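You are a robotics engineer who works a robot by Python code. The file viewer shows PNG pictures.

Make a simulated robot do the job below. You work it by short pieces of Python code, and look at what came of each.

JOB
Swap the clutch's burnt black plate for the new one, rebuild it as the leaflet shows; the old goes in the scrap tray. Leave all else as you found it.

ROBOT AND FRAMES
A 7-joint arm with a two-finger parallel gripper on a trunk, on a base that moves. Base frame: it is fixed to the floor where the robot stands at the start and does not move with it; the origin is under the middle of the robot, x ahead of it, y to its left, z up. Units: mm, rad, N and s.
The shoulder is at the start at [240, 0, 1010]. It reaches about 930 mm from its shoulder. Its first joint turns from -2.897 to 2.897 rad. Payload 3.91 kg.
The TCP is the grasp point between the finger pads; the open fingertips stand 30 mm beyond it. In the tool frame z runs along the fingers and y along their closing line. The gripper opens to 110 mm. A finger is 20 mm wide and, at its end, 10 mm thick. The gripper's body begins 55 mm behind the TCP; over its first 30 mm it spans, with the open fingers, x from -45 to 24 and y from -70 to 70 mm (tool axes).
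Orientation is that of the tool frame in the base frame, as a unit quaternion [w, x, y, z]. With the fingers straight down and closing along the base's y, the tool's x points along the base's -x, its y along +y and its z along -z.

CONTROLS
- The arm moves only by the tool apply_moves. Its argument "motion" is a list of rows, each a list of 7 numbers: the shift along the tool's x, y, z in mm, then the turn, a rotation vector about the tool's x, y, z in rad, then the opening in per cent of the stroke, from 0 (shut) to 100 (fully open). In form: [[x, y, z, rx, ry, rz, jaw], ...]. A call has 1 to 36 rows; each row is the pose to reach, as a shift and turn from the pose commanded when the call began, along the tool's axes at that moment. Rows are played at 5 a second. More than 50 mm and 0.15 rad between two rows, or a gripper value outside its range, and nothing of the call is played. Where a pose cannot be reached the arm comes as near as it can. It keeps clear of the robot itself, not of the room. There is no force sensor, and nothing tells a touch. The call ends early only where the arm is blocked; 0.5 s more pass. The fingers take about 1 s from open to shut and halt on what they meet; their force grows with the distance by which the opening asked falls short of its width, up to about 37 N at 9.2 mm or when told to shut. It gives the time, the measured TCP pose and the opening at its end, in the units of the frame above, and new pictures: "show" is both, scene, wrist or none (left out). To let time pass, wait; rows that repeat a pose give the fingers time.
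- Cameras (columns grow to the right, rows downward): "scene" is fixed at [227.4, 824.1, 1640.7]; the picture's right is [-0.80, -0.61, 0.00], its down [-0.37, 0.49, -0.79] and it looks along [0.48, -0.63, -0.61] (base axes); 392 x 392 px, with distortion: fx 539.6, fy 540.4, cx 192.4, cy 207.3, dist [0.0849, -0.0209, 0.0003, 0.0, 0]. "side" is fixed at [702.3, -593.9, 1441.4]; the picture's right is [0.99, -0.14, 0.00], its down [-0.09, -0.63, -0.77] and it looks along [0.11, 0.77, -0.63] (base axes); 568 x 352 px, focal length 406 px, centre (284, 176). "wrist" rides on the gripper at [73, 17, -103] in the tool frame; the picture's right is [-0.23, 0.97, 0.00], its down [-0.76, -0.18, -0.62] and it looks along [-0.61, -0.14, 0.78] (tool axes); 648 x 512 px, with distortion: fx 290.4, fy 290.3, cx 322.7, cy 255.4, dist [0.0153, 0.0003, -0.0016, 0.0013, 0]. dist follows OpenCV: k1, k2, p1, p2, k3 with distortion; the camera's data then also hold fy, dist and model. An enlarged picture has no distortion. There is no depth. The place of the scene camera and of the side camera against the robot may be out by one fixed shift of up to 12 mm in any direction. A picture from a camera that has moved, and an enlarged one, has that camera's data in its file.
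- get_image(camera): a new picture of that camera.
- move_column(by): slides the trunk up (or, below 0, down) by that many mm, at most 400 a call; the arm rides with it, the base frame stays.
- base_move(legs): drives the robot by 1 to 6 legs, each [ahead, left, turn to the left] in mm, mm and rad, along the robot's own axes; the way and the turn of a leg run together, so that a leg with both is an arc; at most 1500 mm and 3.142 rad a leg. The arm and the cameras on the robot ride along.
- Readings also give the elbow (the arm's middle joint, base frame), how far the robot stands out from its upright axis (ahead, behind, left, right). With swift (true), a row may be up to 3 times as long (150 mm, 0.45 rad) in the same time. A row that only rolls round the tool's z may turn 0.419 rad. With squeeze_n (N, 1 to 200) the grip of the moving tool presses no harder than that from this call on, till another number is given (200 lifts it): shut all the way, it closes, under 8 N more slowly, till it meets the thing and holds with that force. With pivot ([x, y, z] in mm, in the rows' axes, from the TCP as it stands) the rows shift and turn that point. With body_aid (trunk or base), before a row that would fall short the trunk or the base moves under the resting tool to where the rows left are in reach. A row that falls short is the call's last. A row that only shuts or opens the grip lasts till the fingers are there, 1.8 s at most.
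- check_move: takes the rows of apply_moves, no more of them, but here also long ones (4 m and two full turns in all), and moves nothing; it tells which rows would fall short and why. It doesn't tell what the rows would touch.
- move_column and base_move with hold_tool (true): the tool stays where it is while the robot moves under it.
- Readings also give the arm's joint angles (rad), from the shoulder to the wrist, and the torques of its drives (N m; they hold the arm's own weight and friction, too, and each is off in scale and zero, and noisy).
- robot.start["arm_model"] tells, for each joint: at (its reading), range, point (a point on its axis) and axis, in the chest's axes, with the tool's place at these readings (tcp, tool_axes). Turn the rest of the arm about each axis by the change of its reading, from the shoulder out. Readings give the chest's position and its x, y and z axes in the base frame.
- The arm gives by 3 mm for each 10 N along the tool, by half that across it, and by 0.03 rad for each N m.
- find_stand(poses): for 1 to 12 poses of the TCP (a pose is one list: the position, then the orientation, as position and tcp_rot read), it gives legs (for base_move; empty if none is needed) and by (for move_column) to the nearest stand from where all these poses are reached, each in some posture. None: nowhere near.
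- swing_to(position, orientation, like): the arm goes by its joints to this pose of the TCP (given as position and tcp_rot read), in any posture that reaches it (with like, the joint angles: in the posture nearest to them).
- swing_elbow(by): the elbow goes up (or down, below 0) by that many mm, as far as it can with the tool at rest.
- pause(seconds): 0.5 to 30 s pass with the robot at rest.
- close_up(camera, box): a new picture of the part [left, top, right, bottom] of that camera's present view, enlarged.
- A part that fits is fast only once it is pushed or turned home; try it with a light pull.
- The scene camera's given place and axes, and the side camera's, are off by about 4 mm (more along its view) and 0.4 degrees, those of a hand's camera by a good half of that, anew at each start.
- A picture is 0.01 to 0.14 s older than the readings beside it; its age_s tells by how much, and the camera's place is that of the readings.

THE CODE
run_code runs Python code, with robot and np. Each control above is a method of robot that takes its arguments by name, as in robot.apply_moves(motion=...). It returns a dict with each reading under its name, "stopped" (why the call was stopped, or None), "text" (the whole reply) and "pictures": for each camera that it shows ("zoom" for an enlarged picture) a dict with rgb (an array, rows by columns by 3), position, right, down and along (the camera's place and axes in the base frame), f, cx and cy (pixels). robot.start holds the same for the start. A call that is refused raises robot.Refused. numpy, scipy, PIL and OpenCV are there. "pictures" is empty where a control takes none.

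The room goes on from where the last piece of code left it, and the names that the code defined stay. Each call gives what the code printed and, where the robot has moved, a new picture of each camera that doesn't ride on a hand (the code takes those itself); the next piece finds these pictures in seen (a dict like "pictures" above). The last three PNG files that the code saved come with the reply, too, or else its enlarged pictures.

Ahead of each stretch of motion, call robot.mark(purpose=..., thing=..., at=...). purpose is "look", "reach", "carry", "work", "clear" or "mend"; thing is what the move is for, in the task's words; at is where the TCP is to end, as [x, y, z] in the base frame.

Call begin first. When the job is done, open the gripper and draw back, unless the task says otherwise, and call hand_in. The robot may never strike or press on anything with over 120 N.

Request:
begin()

```text
The code runs in /workdir/runs/start0.
time_s: 0.0
position: [519.8, -21.3, 1139.0]
tcp_rot: [0.0, 0.0, 1.0, 0.0]
gripper_width: 110.1
joint angles: [1.241, 1.955, -0.764, 2.044, -0.789, 2.011, -1.99]
joint torques: [-0.54, 12.74, 4.61, -4.25, 0.04, 0.01, 0.08]
elbow: [366.6, -298.5, 1168.0]
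trunk travel left (down, up): [-525.0, 157.0]
robot x, y, heading: [0.8, -3.3, -0.006]
stands out: [567.0, 340.0, 340.0, 365.0]
chest position: [139.4, -0.2, 1009.5]
chest axes: [[1.0, 0.0, 0.0], [0.0, 1.0, 0.0], [0.0, 0.0, 1.0]]
at 0 s; pictures: scene, side
```

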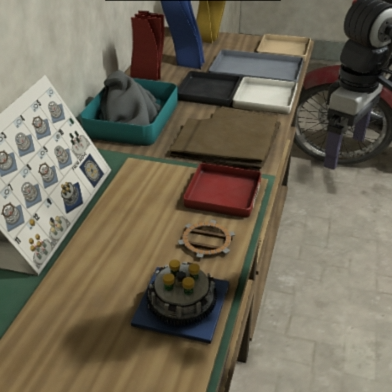

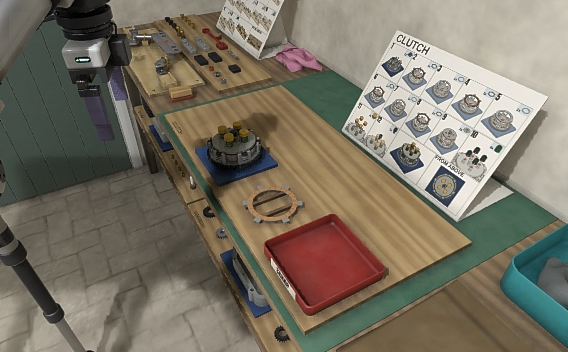

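```python
import cv2, json
from PIL import Image
print({k:(v if k not in('pictures',) else list(v.keys())) for k,v in robot.start.items() if k!='text'})
for n,p in robot.start['pictures'].items():
    print(n,{k:v for k,v in p.items() if k!='rgb'})
def save(p,name,s=1):
    im=Image.fromarray(p['rgb'] if isinstance(p,dict) else p)
    if s!=1: im=im.resize((int(im.width*s),int(im.height*s)),Image.LANCZOS)
    im.save(name)
r=robot.close_up(camera='side',box=[335,20,555,230]); z=r['pictures']['zoom']; print(z['rgb'].shape,{k:v for k,v in z.items() if k!='rgb'}); save(z,'a.png')
r=robot.close_up(camera='side',box=[185,105,285,195]); z=r['pictures']['zoom']; save(z,'b.png')
r=robot.close_up(camera='scene',box=[125,210,245,345]); z=r['pictures']['zoom']; save(z,'c.png')
```

```text
{'stopped': None, 'time_s': 0.0, 'position': [519.8, -21.3, 1139.0], 'tcp_rot': [0.0, 0.0, 1.0, 0.0], 'gripper_width': 110.1, 'joint angles': [1.241, 1.955, -0.764, 2.044, -0.789, 2.011, -1.99], 'joint torques': [-0.54, 12.74, 4.61, -4.25, 0.04, 0.01, 0.08], 'elbow': [366.6, -298.5, 1168.0], 'trunk travel left (down, up)': [-525.0, 157.0], 'robot x, y, heading': [0.8, -3.3, -0.006], 'stands out': [567.0, 340.0, 340.0, 365.0], 'chest position': [139.4, -0.2, 1009.5], 'chest axes': [[1.0, 0.0, 0.0], [0.0, 1.0, 0.0], [0.0, 0.0, 1.0]], 'pictures': ['scene', 'wrist', 'side'], 'arm_model': {'at': [1.24075, 1.95442, -0.76411, 2.0443, -0.78819, 2.00992, -1.9888], 'range': [[-2.86234, 2.86234], [-1.15192, 2.16421], [-2.56563, 2.56563], [0.03491, 2.56563], [-2.86234, 2.86234], [-2.00713, 2.00713], [-3.00197, 3.00197]], 'point': [[100.0, 0.0, 100.0], [100.0, 0.0, 0.0], [132.5, -94.7, 40.4], [228.2, -298.9, 158.4], [289.1, -223.4, 229.9], [379.1, -21.0, 334.0], [379.1, -21.0, 264.0]], 'axis': [[0.0, 0.0, -1.0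], [-0.946, -0.3241, 0.0], [0.3005, -0.8773, 0.3743], [-0.767, 0.011, 0.6416], [0.3676, 0.8271, 0.4252], [-0.9138, 0.4062, -0.0003], [0.0003, -0.0001, -1.0]], 'slides': [False, False, False, False, False, False, False], 'tcp': [379.1, -21.0, 129.0], 'tool_axes': [[-1.0, 0.0003, -0.0003], [0.0003, 1.0, -0.0001], [0.0003, -0.0001, -1.0]]}}
scene {'position': array([ 227.4,  824.1, 1640.7]), 'right': array([-0.796 , -0.6053,  0.    ]), 'down': array([-0.3709,  0.4878, -0.7902]), 'along': array([ 0.4783, -0.629 , -0.6128]), 'f': 539.6, 'cx': 192.4, 'cy': 207.3, 'fy': 540.4, 'dist': array([ 0.0849, -0.0209,  0.0003,  0.    ,  0.    ]), 'model': 'radial', 'age_s': 0.08}
wrist {'position': array([ 445.4,   -4.1, 1243.9]), 'right': array([2.276e-01, 9.738e-01, 4.000e-04]), 'down': array([ 0.7615, -0.1783,  0.6231]), 'along': array([ 0.6069, -0.1415, -0.7821]), 'f': 290.4, 'cx': 322.7, 'cy': 255.4, 'fy': 290.3, 'dist': array([ 0.0153,  0.0003, -0.0016,  0.0013,  0.    ]), 'model': 'radial', 'age_s': 0.043}
side {'position': array([ 702.3, -593.9, 1441.4]), 'right': array([ 0.9898, -0.1421,  0.    ]), 'down': array([-0.0901, -0.6277, -0.7732]), 'along': array([ 0.1099,  0.7653, -0.6342]), 'f': 405.8, 'cx': 284.0, 'cy': 176.0, 'age_s': 0.048}
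(352, 568, 3) {'position': array([ 702.3, -593.9, 1441.4]), 'right': array([ 0.9898, -0.1421,  0.    ]), 'down': array([-0.0901, -0.6277, -0.7732]), 'along': array([ 0.1099,  0.7653, -0.6342]), 'f': 680.2, 'cx': 92.0, 'cy': 261.5, 'age_s': 0.048}
at 0 s; pictures: a.png, b.png, c.png
```

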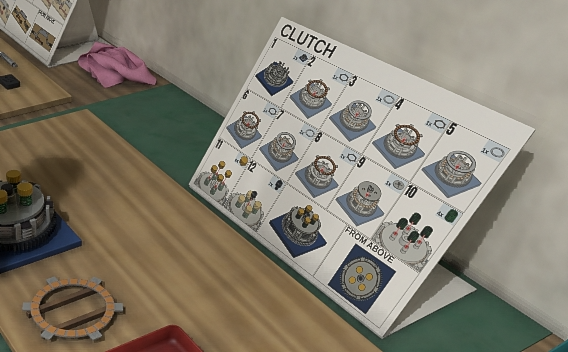

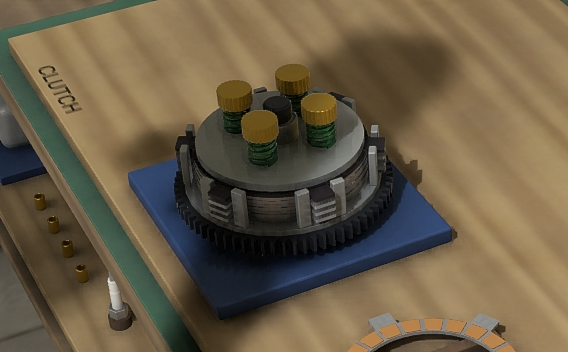

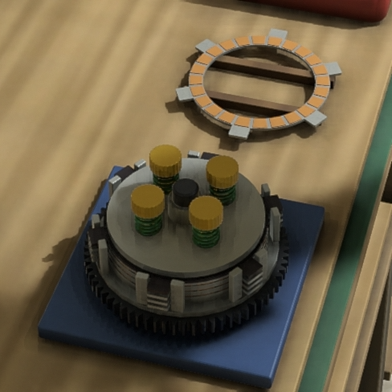

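```python
def zoom(cam,box,name=None,s=2):
    r=robot.close_up(camera=cam,box=box); z=r['pictures']['zoom']
    if name: save(z,name,s)
    return z
zoom('side',[375,45,465,105],'a.png')
zoom('side',[440,75,530,145],'b.png')
zoom('side',[355,80,445,140],'c.png')
```

```text
at 0 s; pictures: a.png, b.png, c.png
```

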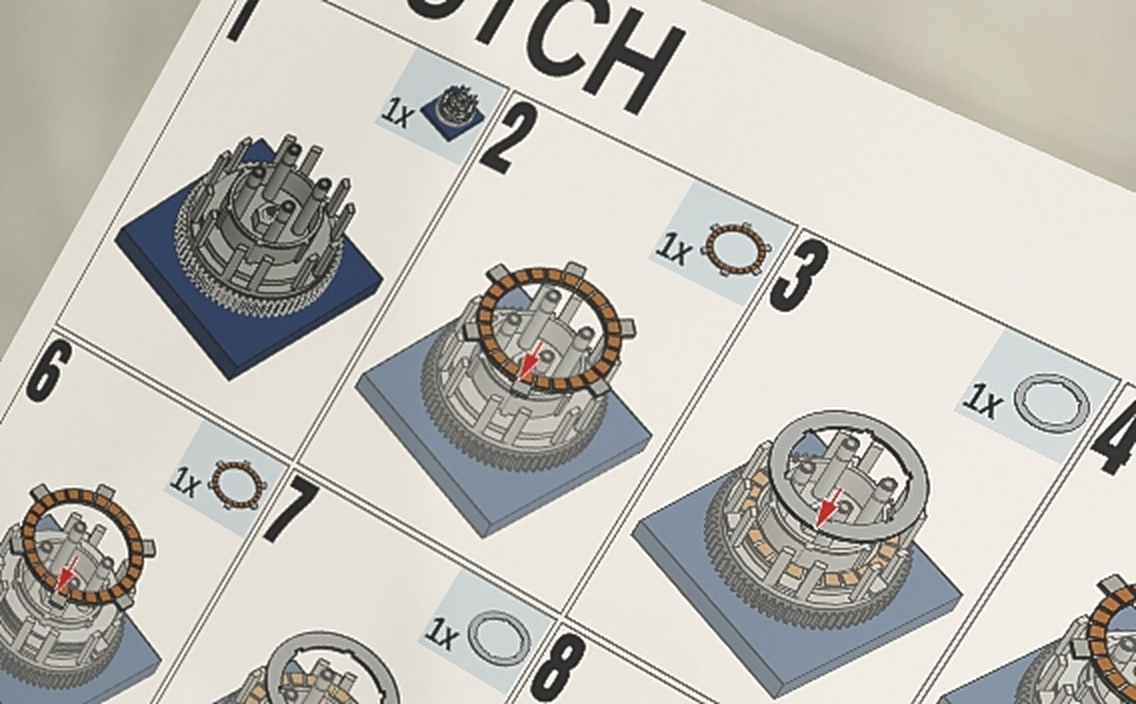

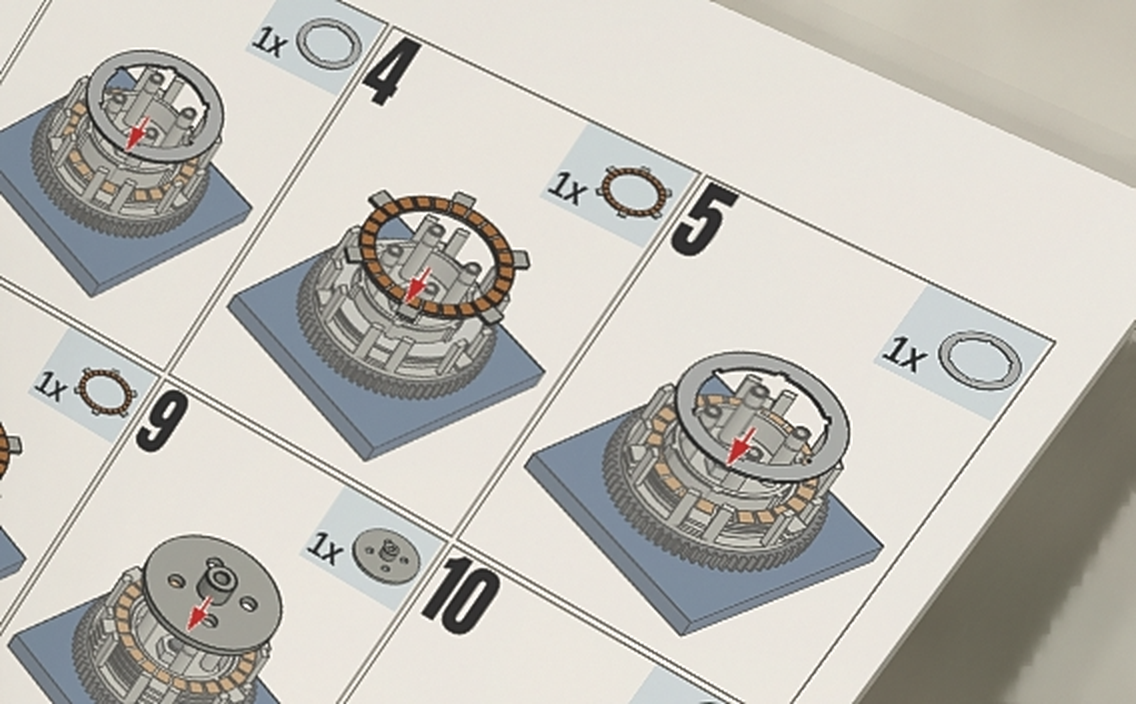

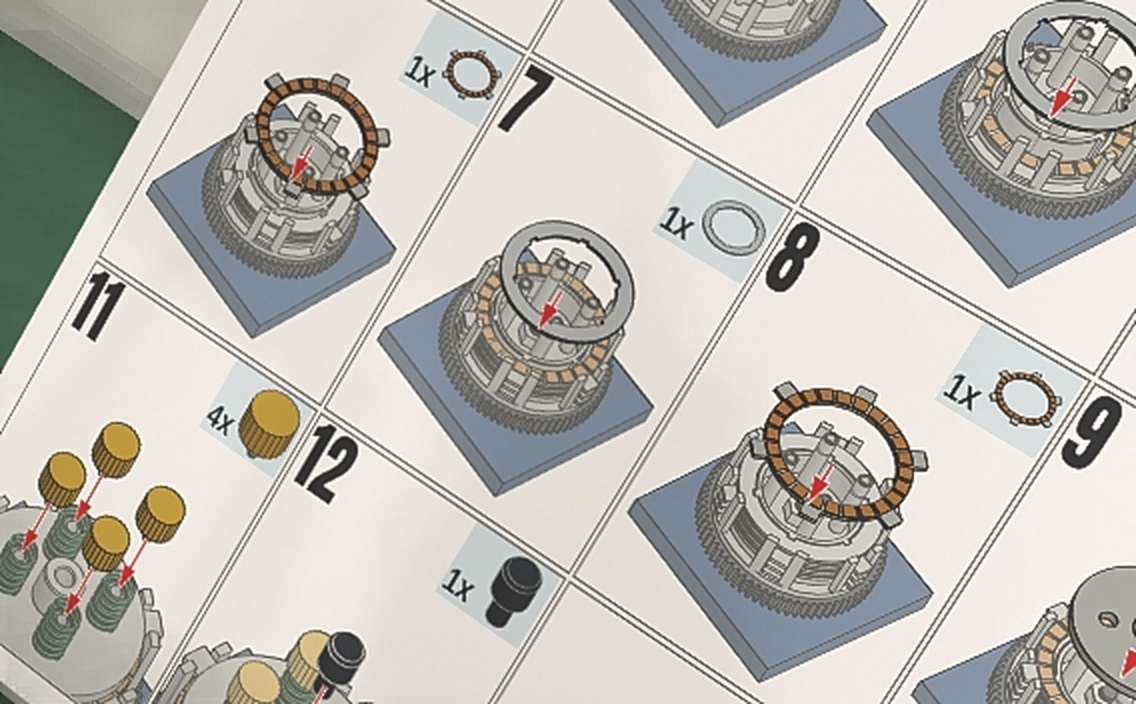

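```python
zoom('side',[338,112,418,162],'a.png')
zoom('side',[420,120,510,190],'b.png')
zoom('side',[385,135,485,215],'c.png')
```

```text
at 0 s; pictures: a.png, b.png, c.png
```

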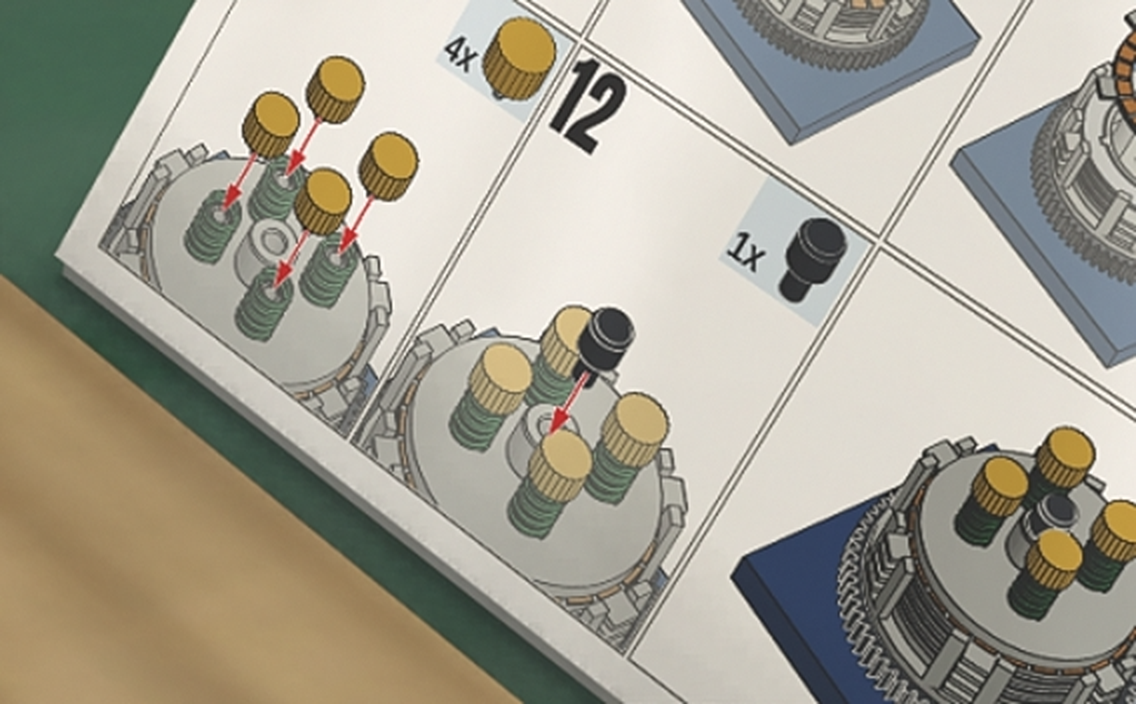

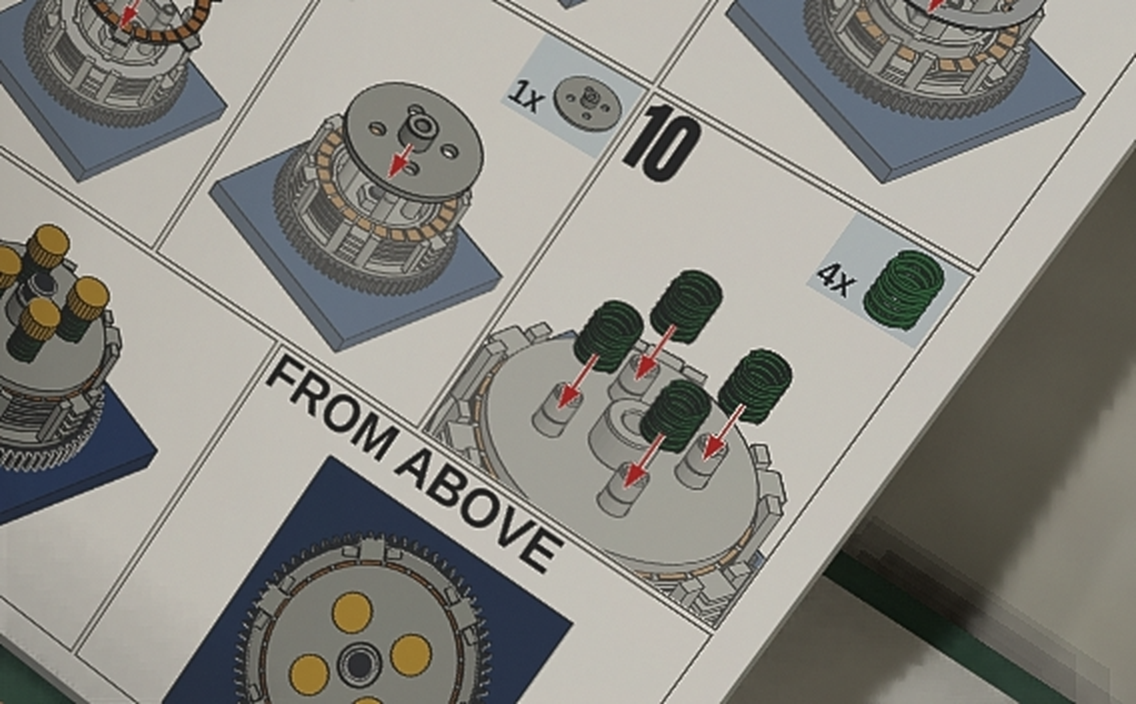

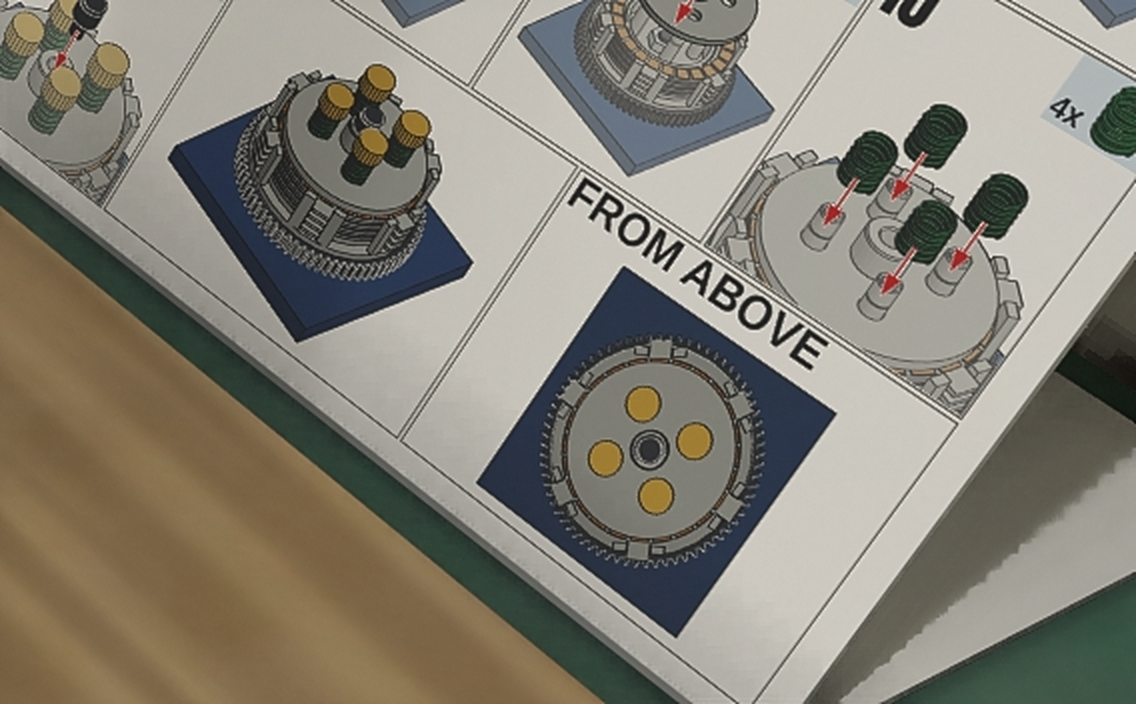

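```python
zs=zoom('side',[195,118,275,178],'a.png')
zc=zoom('scene',[142,255,222,335],'b.png',2.5)
w=robot.get_image(camera='wrist')['pictures']['wrist']; save(w,'c.png',1.5)
```

```text
at 0 s; pictures: a.png, b.png, c.png
```

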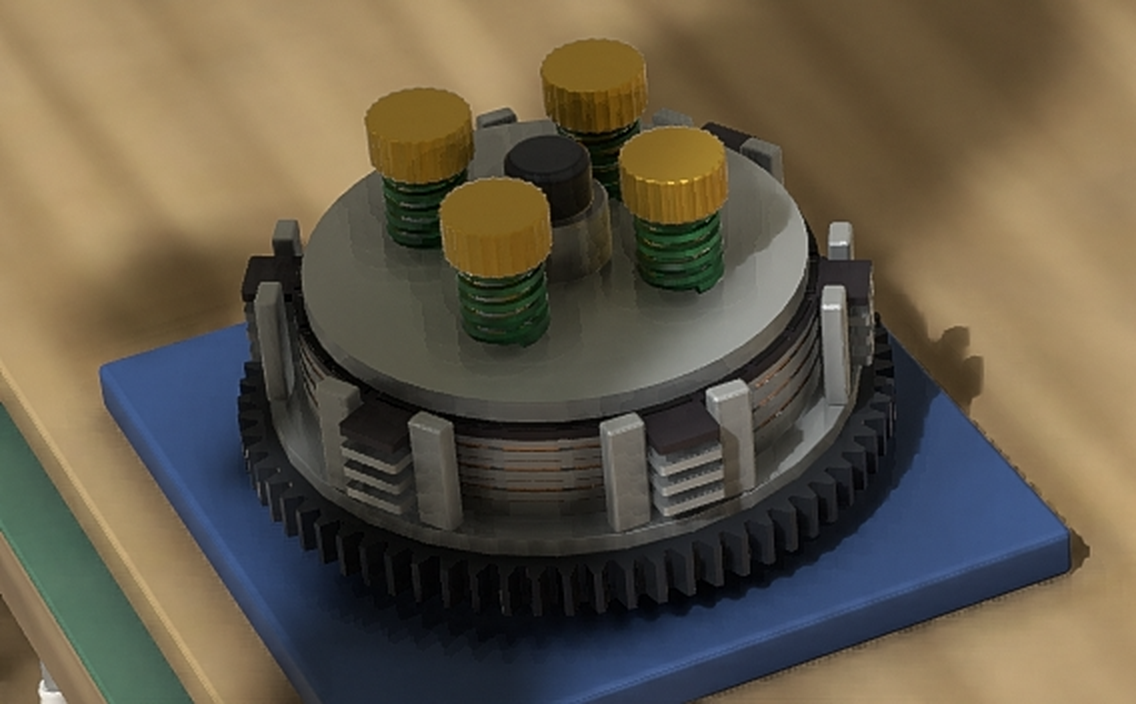

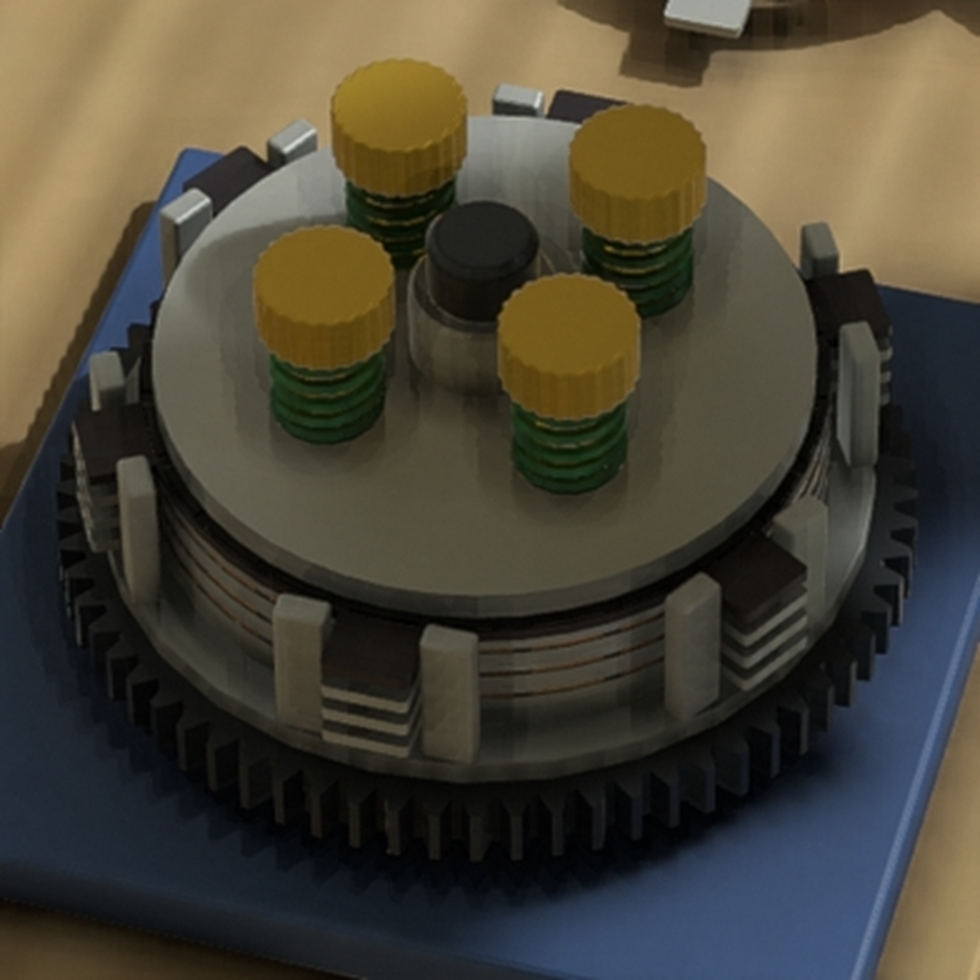

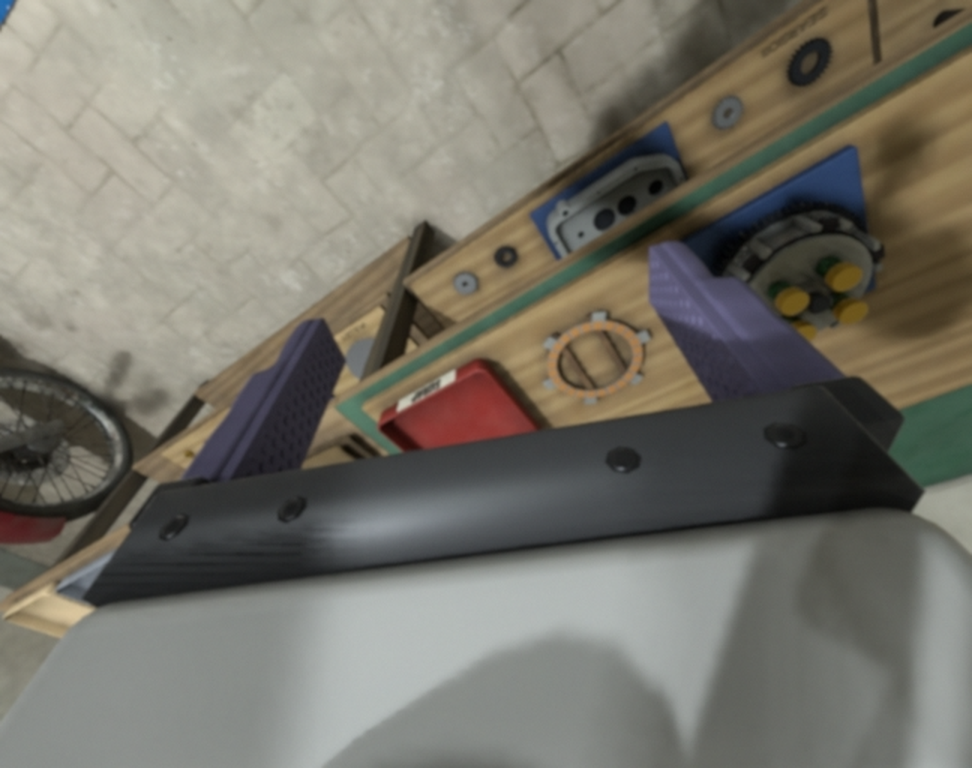

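```python
from scipy.spatial.transform import Rotation as Rot
from scipy.optimize import least_squares
np.set_printoptions(precision=2,suppress=True,linewidth=160)
def camR(p):
    M=np.array([p['right'],p['down'],p['along']],float)
    U,_,Vt=np.linalg.svd(M); return U@Vt
def Kd(p):
    K=np.array([[p['f'],0,p['cx']],[0,p.get('fy',p['f']),p['cy']],[0,0,1.]])
    return K,np.array(p.get('dist',np.zeros(5)),float)
def ray(p,uv,s=1):
    K,d=Kd(p); uv=np.array(uv,float)/s
    x=cv2.undistortPoints(uv.reshape(1,1,2),K,d).ravel()
    v=camR(p).T@np.array([x[0],x[1],1.]); return np.array(p['position'],float),v/np.linalg.norm(v)
def proj(p,P):
    K,d=Kd(p); P=np.atleast_2d(P).astype(float)
    Q=(P-p['position'])@camR(p).T
    return cv2.projectPoints(Q,np.zeros(3),np.zeros(3),K,d)[0].reshape(-1,2)
def tri(rays):
    A=np.zeros((3,3));b=np.zeros(3)
    for o,v in rays:
        M=np.eye(3)-np.outer(v,v);A+=M;b+=M@o
    P=np.linalg.solve(A,b)
    return P,[np.linalg.norm(np.cross(P-o,v)) for o,v in rays]
def onz(p,uv,z,s=1):
    o,v=ray(p,uv,s); return o+v*(z-o[2])/v[2]
pairs={'-y':((495,206),(637,152)),'-x':((419,114),(569,323)),'+y':((594,66),(324,274)),'+x':((673,154),(399,106)),'pin':((547,159),(483,239))}
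for k,(a,b) in pairs.items():
    P,e=tri([ray(zs,a,2),ray(zc,b,2.5)]); print(k,P,np.array(e), np.linalg.norm(P-zs['position']),np.linalg.norm(P-zc['position']))
print(zs['f'],zc['f'])
zs2=zoom('side',[235,178,315,232],'a.png')
zc2=zoom('scene',[172,205,242,275],'b.png',2.5)
zs3=zoom('side',[250,205,400,325],'c.png')
```

```text
-y [685.54 218.83 906.11] [1.71 1.71] 973.3217855878961 1056.3453867403407
-x [671.2  255.26 906.2 ] [1.78 1.78] 1004.2286059764167 1029.5785069762633
+y [708.18 269.48 905.72] [1.71 1.71] 1016.07357646471 1038.7243419327976
+x [722.37 233.17 905.83] [1.72 1.72] 985.5389772878347 1064.996561160572
pin [696.75 244.09 900.03] [1.64 1.64] 997.6665047409828 1051.3270568368114
2380.5 2648.7
at 0 s; pictures: a.png, b.png, c.png
```

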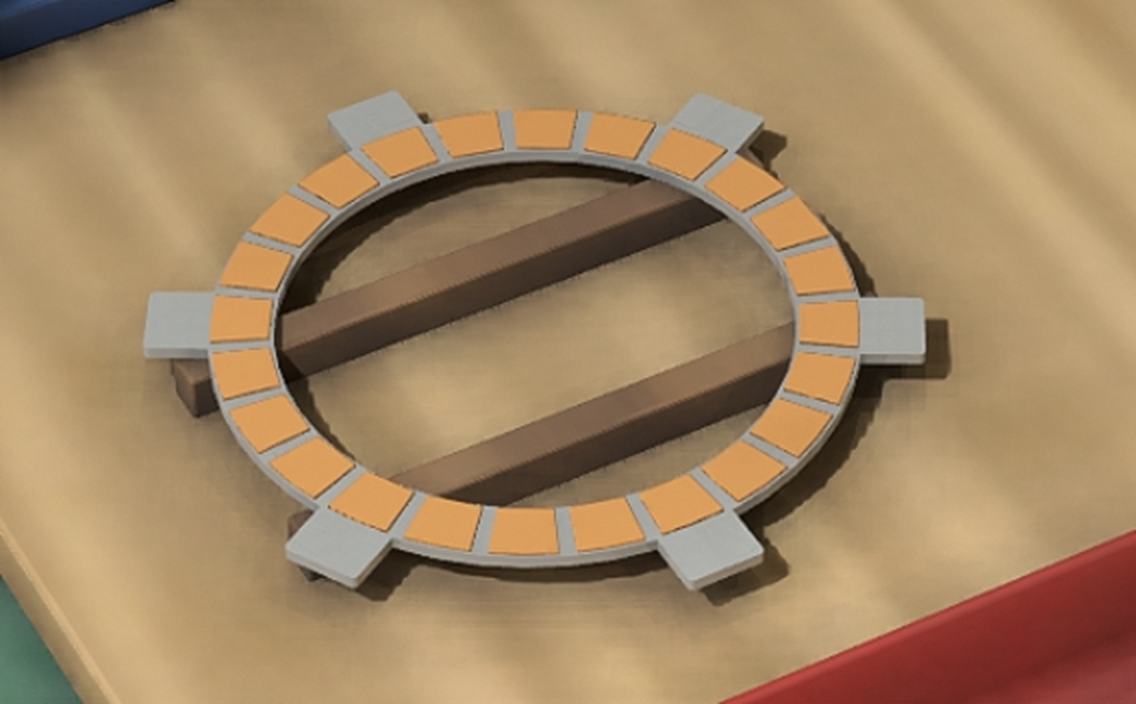

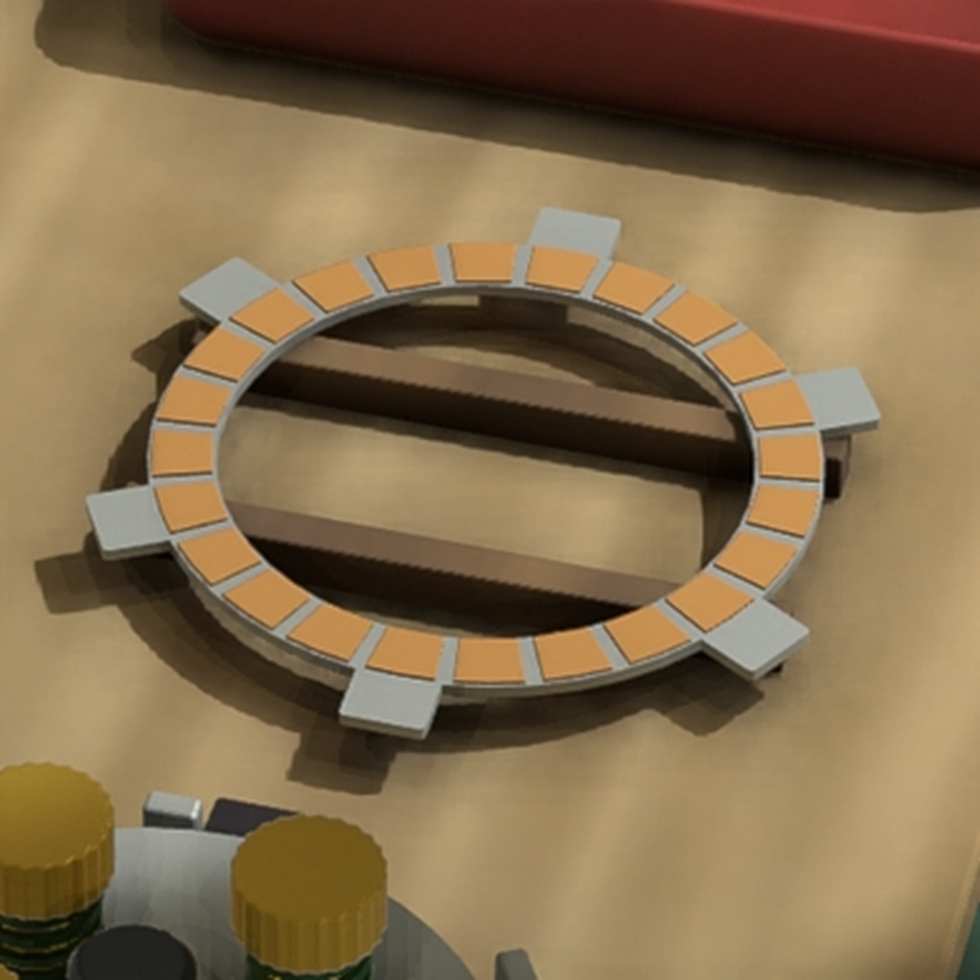

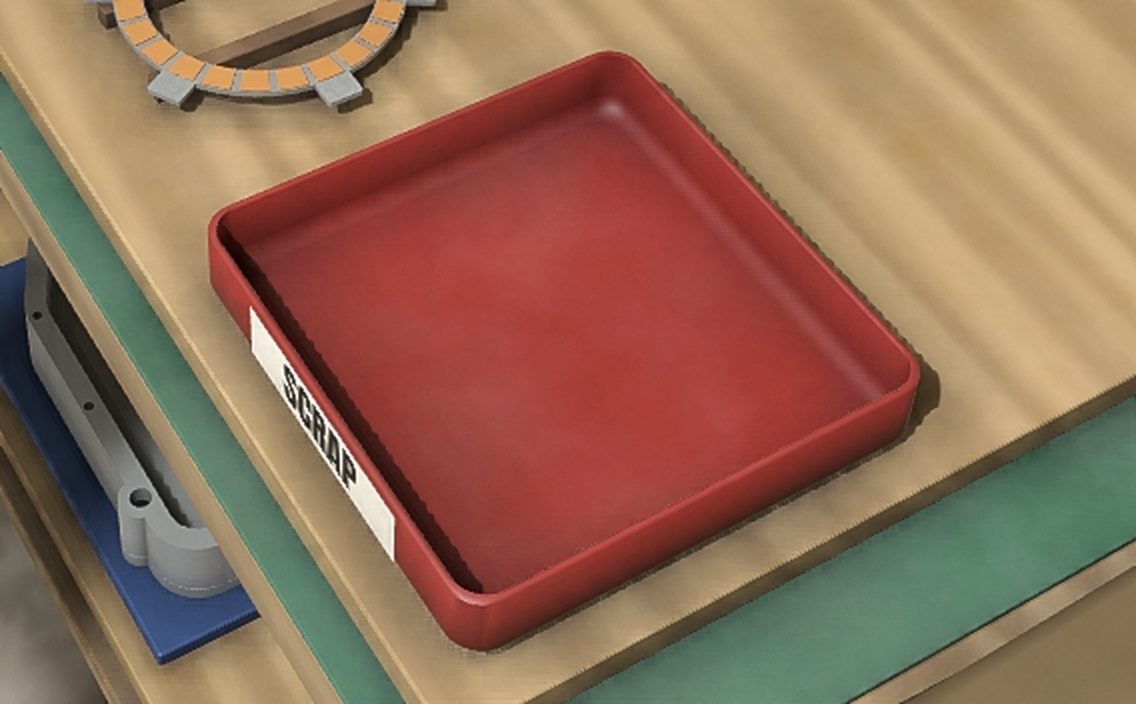

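```python
# new plate tab outer corners (top face)
S=[(149,293),(144,350),(286,547),(353,581),(694,583),(763,548),(926,355),(922,298),(764,117),(702,93),(394,91),(328,114)]
# scene, same order guess
C=[(808,630),(755,676),(880,417),(857,367),(620,221),(544,208),(237,257),(180,295),(86,497),(105,553),(340,715),(426,732)]
for s in S:
    best=min(((tri([ray(zs2,s,2),ray(zc2,c,2.5)]),c) for c in C),key=lambda t:abs(t[0][1][0]-1.7)+abs(t[0][0][2]-840)*0.1)
    print(s,best[1],best[0][0],np.array(best[0][1]))
sc=robot.get_image(camera='scene')['pictures']['scene']; sd=robot.get_image(camera='side')['pictures']['side']
save(sc,'a.png',3); save(sd,'b.png',2)
```

```text
(149, 293) (755, 676) [704.71  75.54 826.33] [1.39 1.39]
(144, 350) (880, 417) [705.49  36.32 851.5 ] [1.44 1.44]
(286, 547) (857, 367) [726.21   8.6  831.96] [2.54 2.54]
(353, 581) (857, 367) [733.3    2.98 826.49] [0.83 0.83]
(694, 583) (620, 221) [787.38  -5.02 826.1 ] [1.01 1.01]
(763, 548) (544, 208) [799.41   0.53 826.68] [1.07 1.07]
(926, 355) (237, 257) [833.65  41.99 826.02] [1.08 1.08]
(922, 298) (180, 295) [835.31  55.8  826.07] [1.23 1.23]
(764, 117) (180, 295) [813.7   79.71 850.95] [1.35 1.35]
(702, 93) (86, 497) [808.23 110.72 831.22] [2.13 2.13]
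(394, 91) (340, 715) [751.56 122.43 826.25] [1.24 1.24]
(328, 114) (426, 732) [738.9  117.45 826.35] [1.7 1.7]
at 0 s; pictures: a.png, b.png
```

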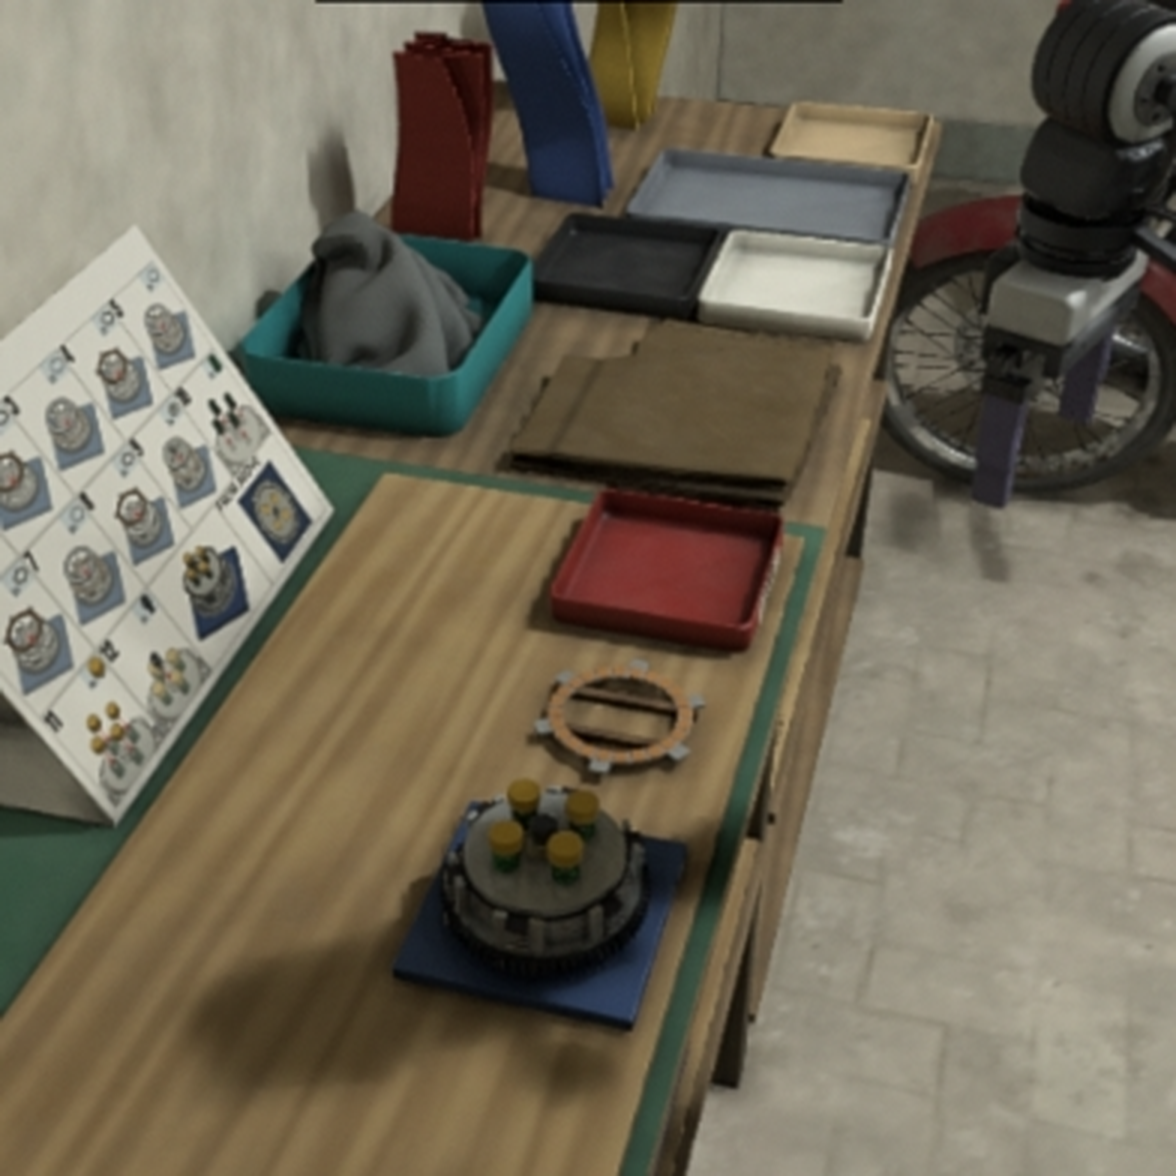

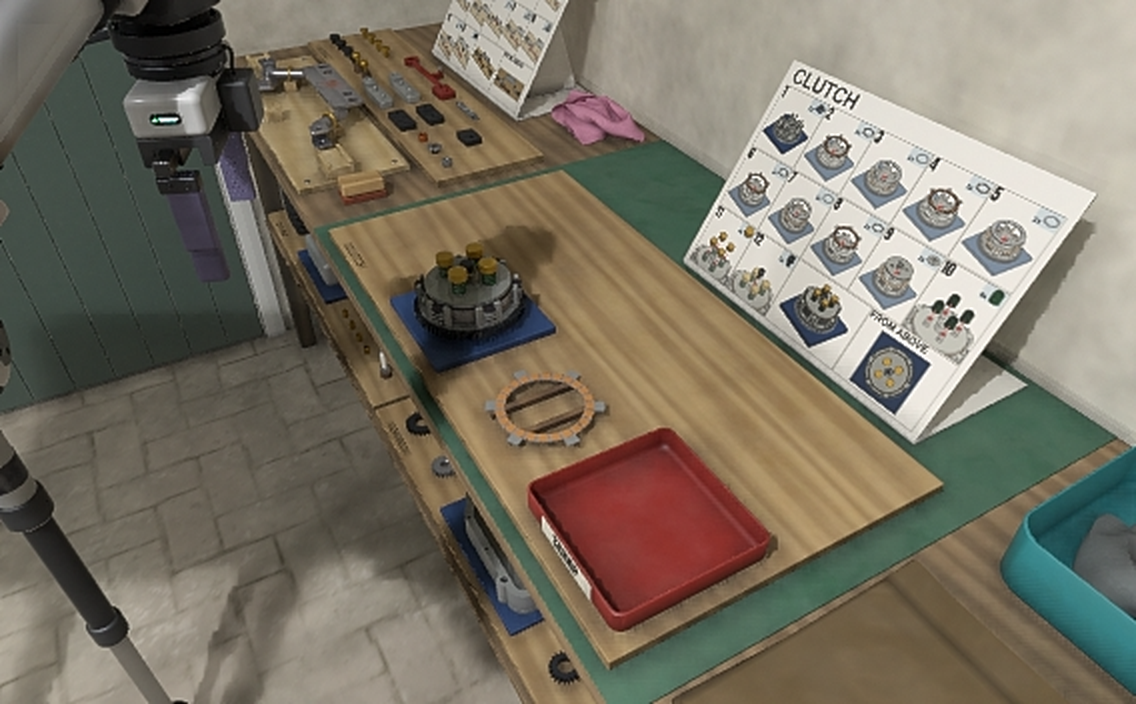

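```python
def rect(p,c,z,half,ppm=6):
    n=int(2*half*ppm); g=(np.arange(n)+0.5)/ppm-half
    X,Y=np.meshgrid(c[0]+g,c[1]-g)   # right=+x, up=+y
    P=np.stack([X.ravel(),Y.ravel(),np.full(X.size,z)],1)
    K,d=Kd(p);Q=(P-p['position'])@camR(p).T
    x=Q[:,0]/Q[:,2];y=Q[:,1]/Q[:,2];r2=x*x+y*y
    k=1+d[0]*r2+d[1]*r2*r2
    xd=x*k+2*d[2]*x*y+d[3]*(r2+2*x*x);yd=y*k+d[2]*(r2+2*y*y)+2*d[3]*x*y
    u=(K[0,0]*xd+K[0,2]).reshape(n,n).astype('f4');v=(K[1,1]*yd+K[1,2]).reshape(n,n).astype('f4')
    return cv2.remap(p['rgb'],u,v,cv2.INTER_CUBIC)
def grid(im,c,half,ppm,step=10):
    im=im.copy()
    for i,ax in enumerate('xy'):
        for t in np.arange(np.ceil((c[i]-half)/step)*step,c[i]+half,step):
            if i==0:
                u=int((t-c[0]+half)*ppm); cv2.line(im,(u,0),(u,10),(0,255,255),1); cv2.putText(im,str(int(t)),(u-12,22),0,0.35,(0,255,255),1)
            else:
                v=int((c[1]+half-t)*ppm); cv2.line(im,(0,v),(10,v),(0,255,255),1); cv2.putText(im,str(int(t)),(12,v+4),0,0.35,(0,255,255),1)
    return im
save(grid(rect(zs2,(770,59),826.2,75),(770,59),75,6),'a.png')
zf1=zoom('side',[60,65,160,145],'b.png')
zf2=zoom('scene',[312,105,382,175],'c.png',2.5)
```

```text
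at 0 s; pictures: a.png, b.png, c.png
```

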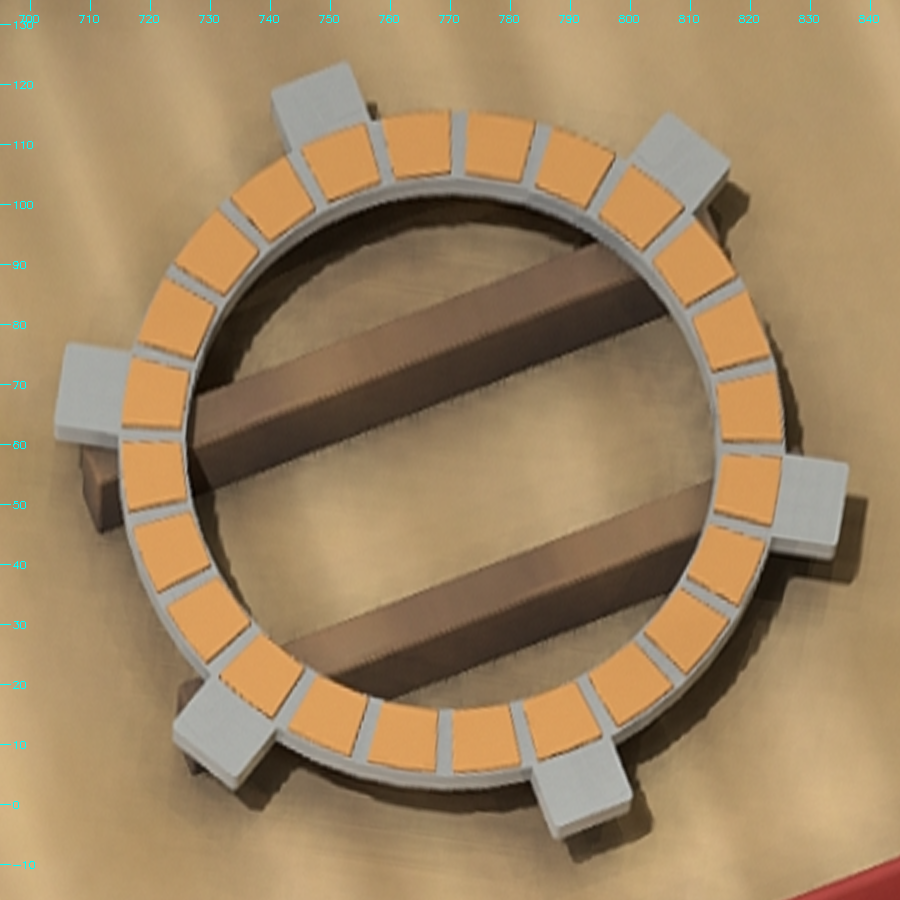

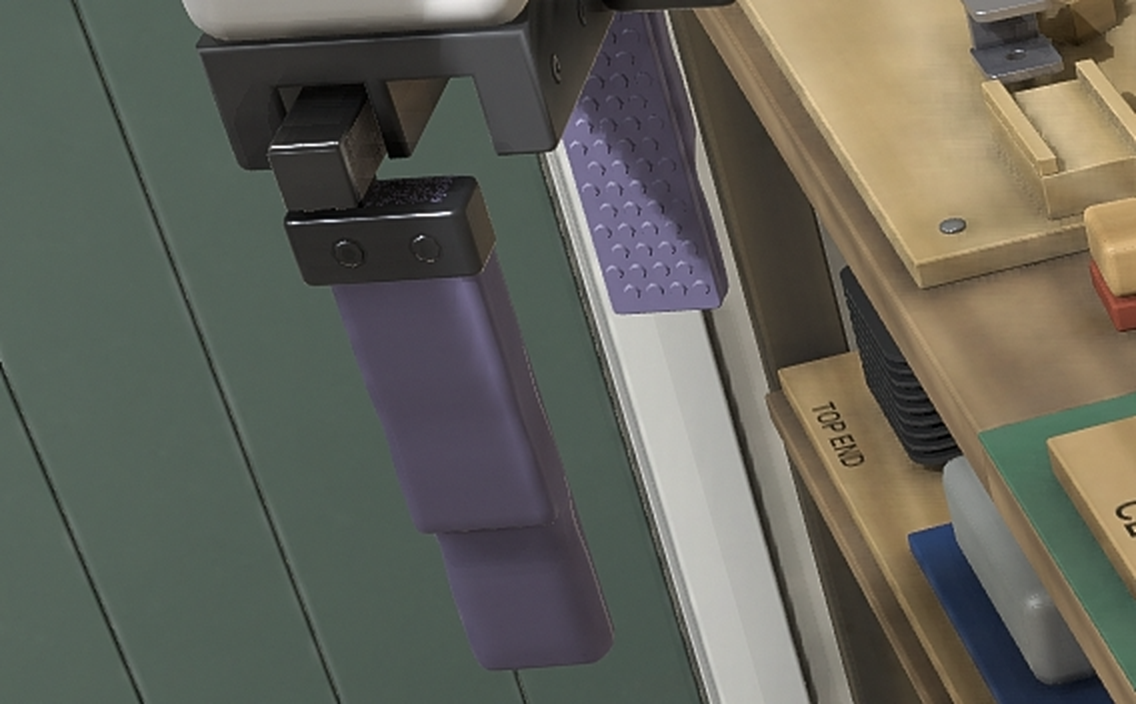

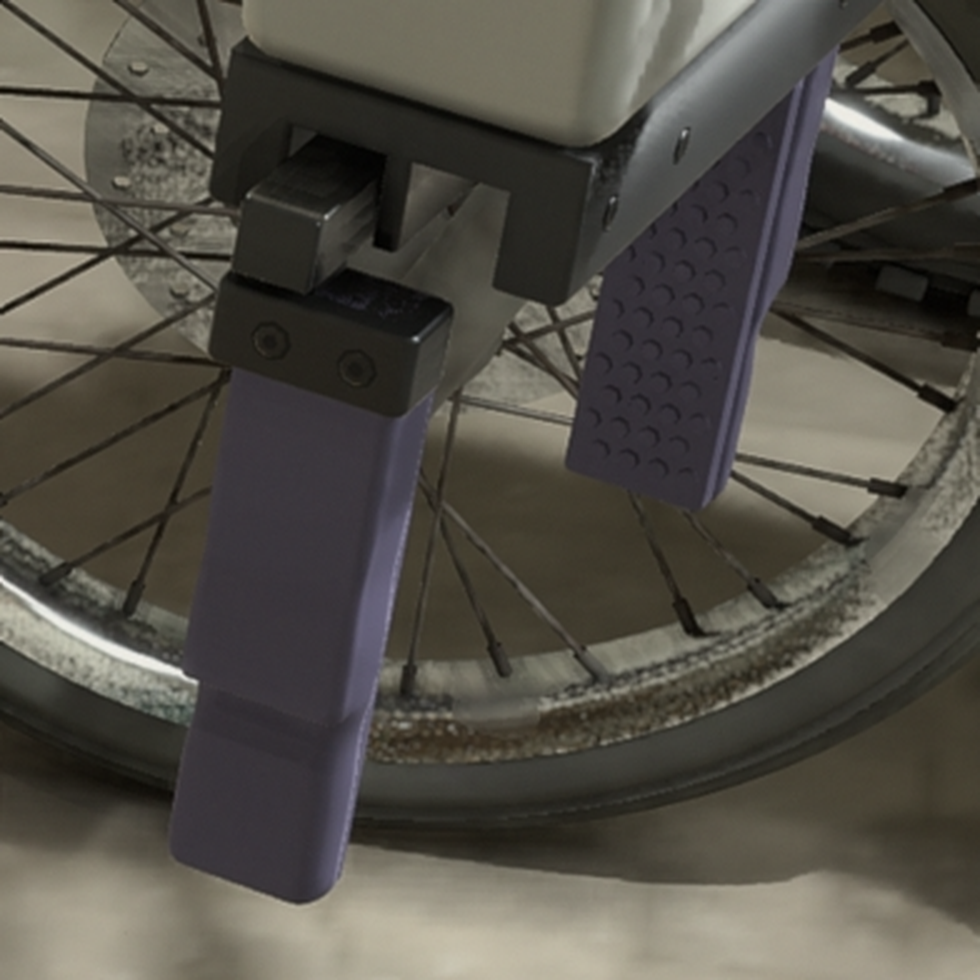

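```python
def pose(r):
    q=r['tcp_rot']; return np.array(r['position'],float),Rot.from_quat([q[1],q[2],q[3],q[0]])
def finger_pts(r):
    p,R=pose(r); h=r['gripper_width']/2; out=[]
    for s in(1,-1):
        for (x,y) in [(-10,h),(10,h),(10,h+10),(-10,h+10)]:
            out.append(p+R.apply([x,s*y,30]))
    return np.array(out)
def draw(p,P,s=2,col=(255,0,0),im=None,rad=3):
    if im is None: im=np.array(Image.fromarray(p['rgb']).resize((int(p['rgb'].shape[1]*s),int(p['rgb'].shape[0]*s)),Image.LANCZOS))
    for u in proj(p,P):
        cv2.circle(im,(int(round((u[0]+0.5)*s-0.5)),int(round((u[1]+0.5)*s-0.5))),rad,col,-1)
    return im
F=finger_pts(robot.start)
save(draw(zf1,F),'a.png'); save(draw(zf2,F,2.5),'b.png'); save(draw(w,F,2),'c.png')
print(F); print(proj(zf1,F)*2); print(proj(zf2,F)*2.5)
```

```text
[[ 529.8    33.75 1109.  ]
 [ 509.8    33.75 1109.  ]
 [ 509.8    43.75 1109.  ]
 [ 529.8    43.75 1109.  ]
 [ 529.8   -76.35 1109.  ]
 [ 509.8   -76.35 1109.  ]
 [ 509.8   -86.35 1109.  ]
 [ 529.8   -86.35 1109.  ]]
[[718.32 331.65]
 [608.29 339.14]
 [617.64 313.27]
 [726.41 305.95]
 [615.45 658.95]
 [489.19 668.74]
 [476.66 703.44]
 [604.62 693.38]]
[[197.98 820.82]
 [343.11 873.66]
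 [308.02 908.99]
 [162.29 855.45]
 [562.27 467.34]
 [701.01 513.33]
 [731.14 482.99]
 [592.96 437.56]]
at 0 s; pictures: a.png, b.png, c.png
```

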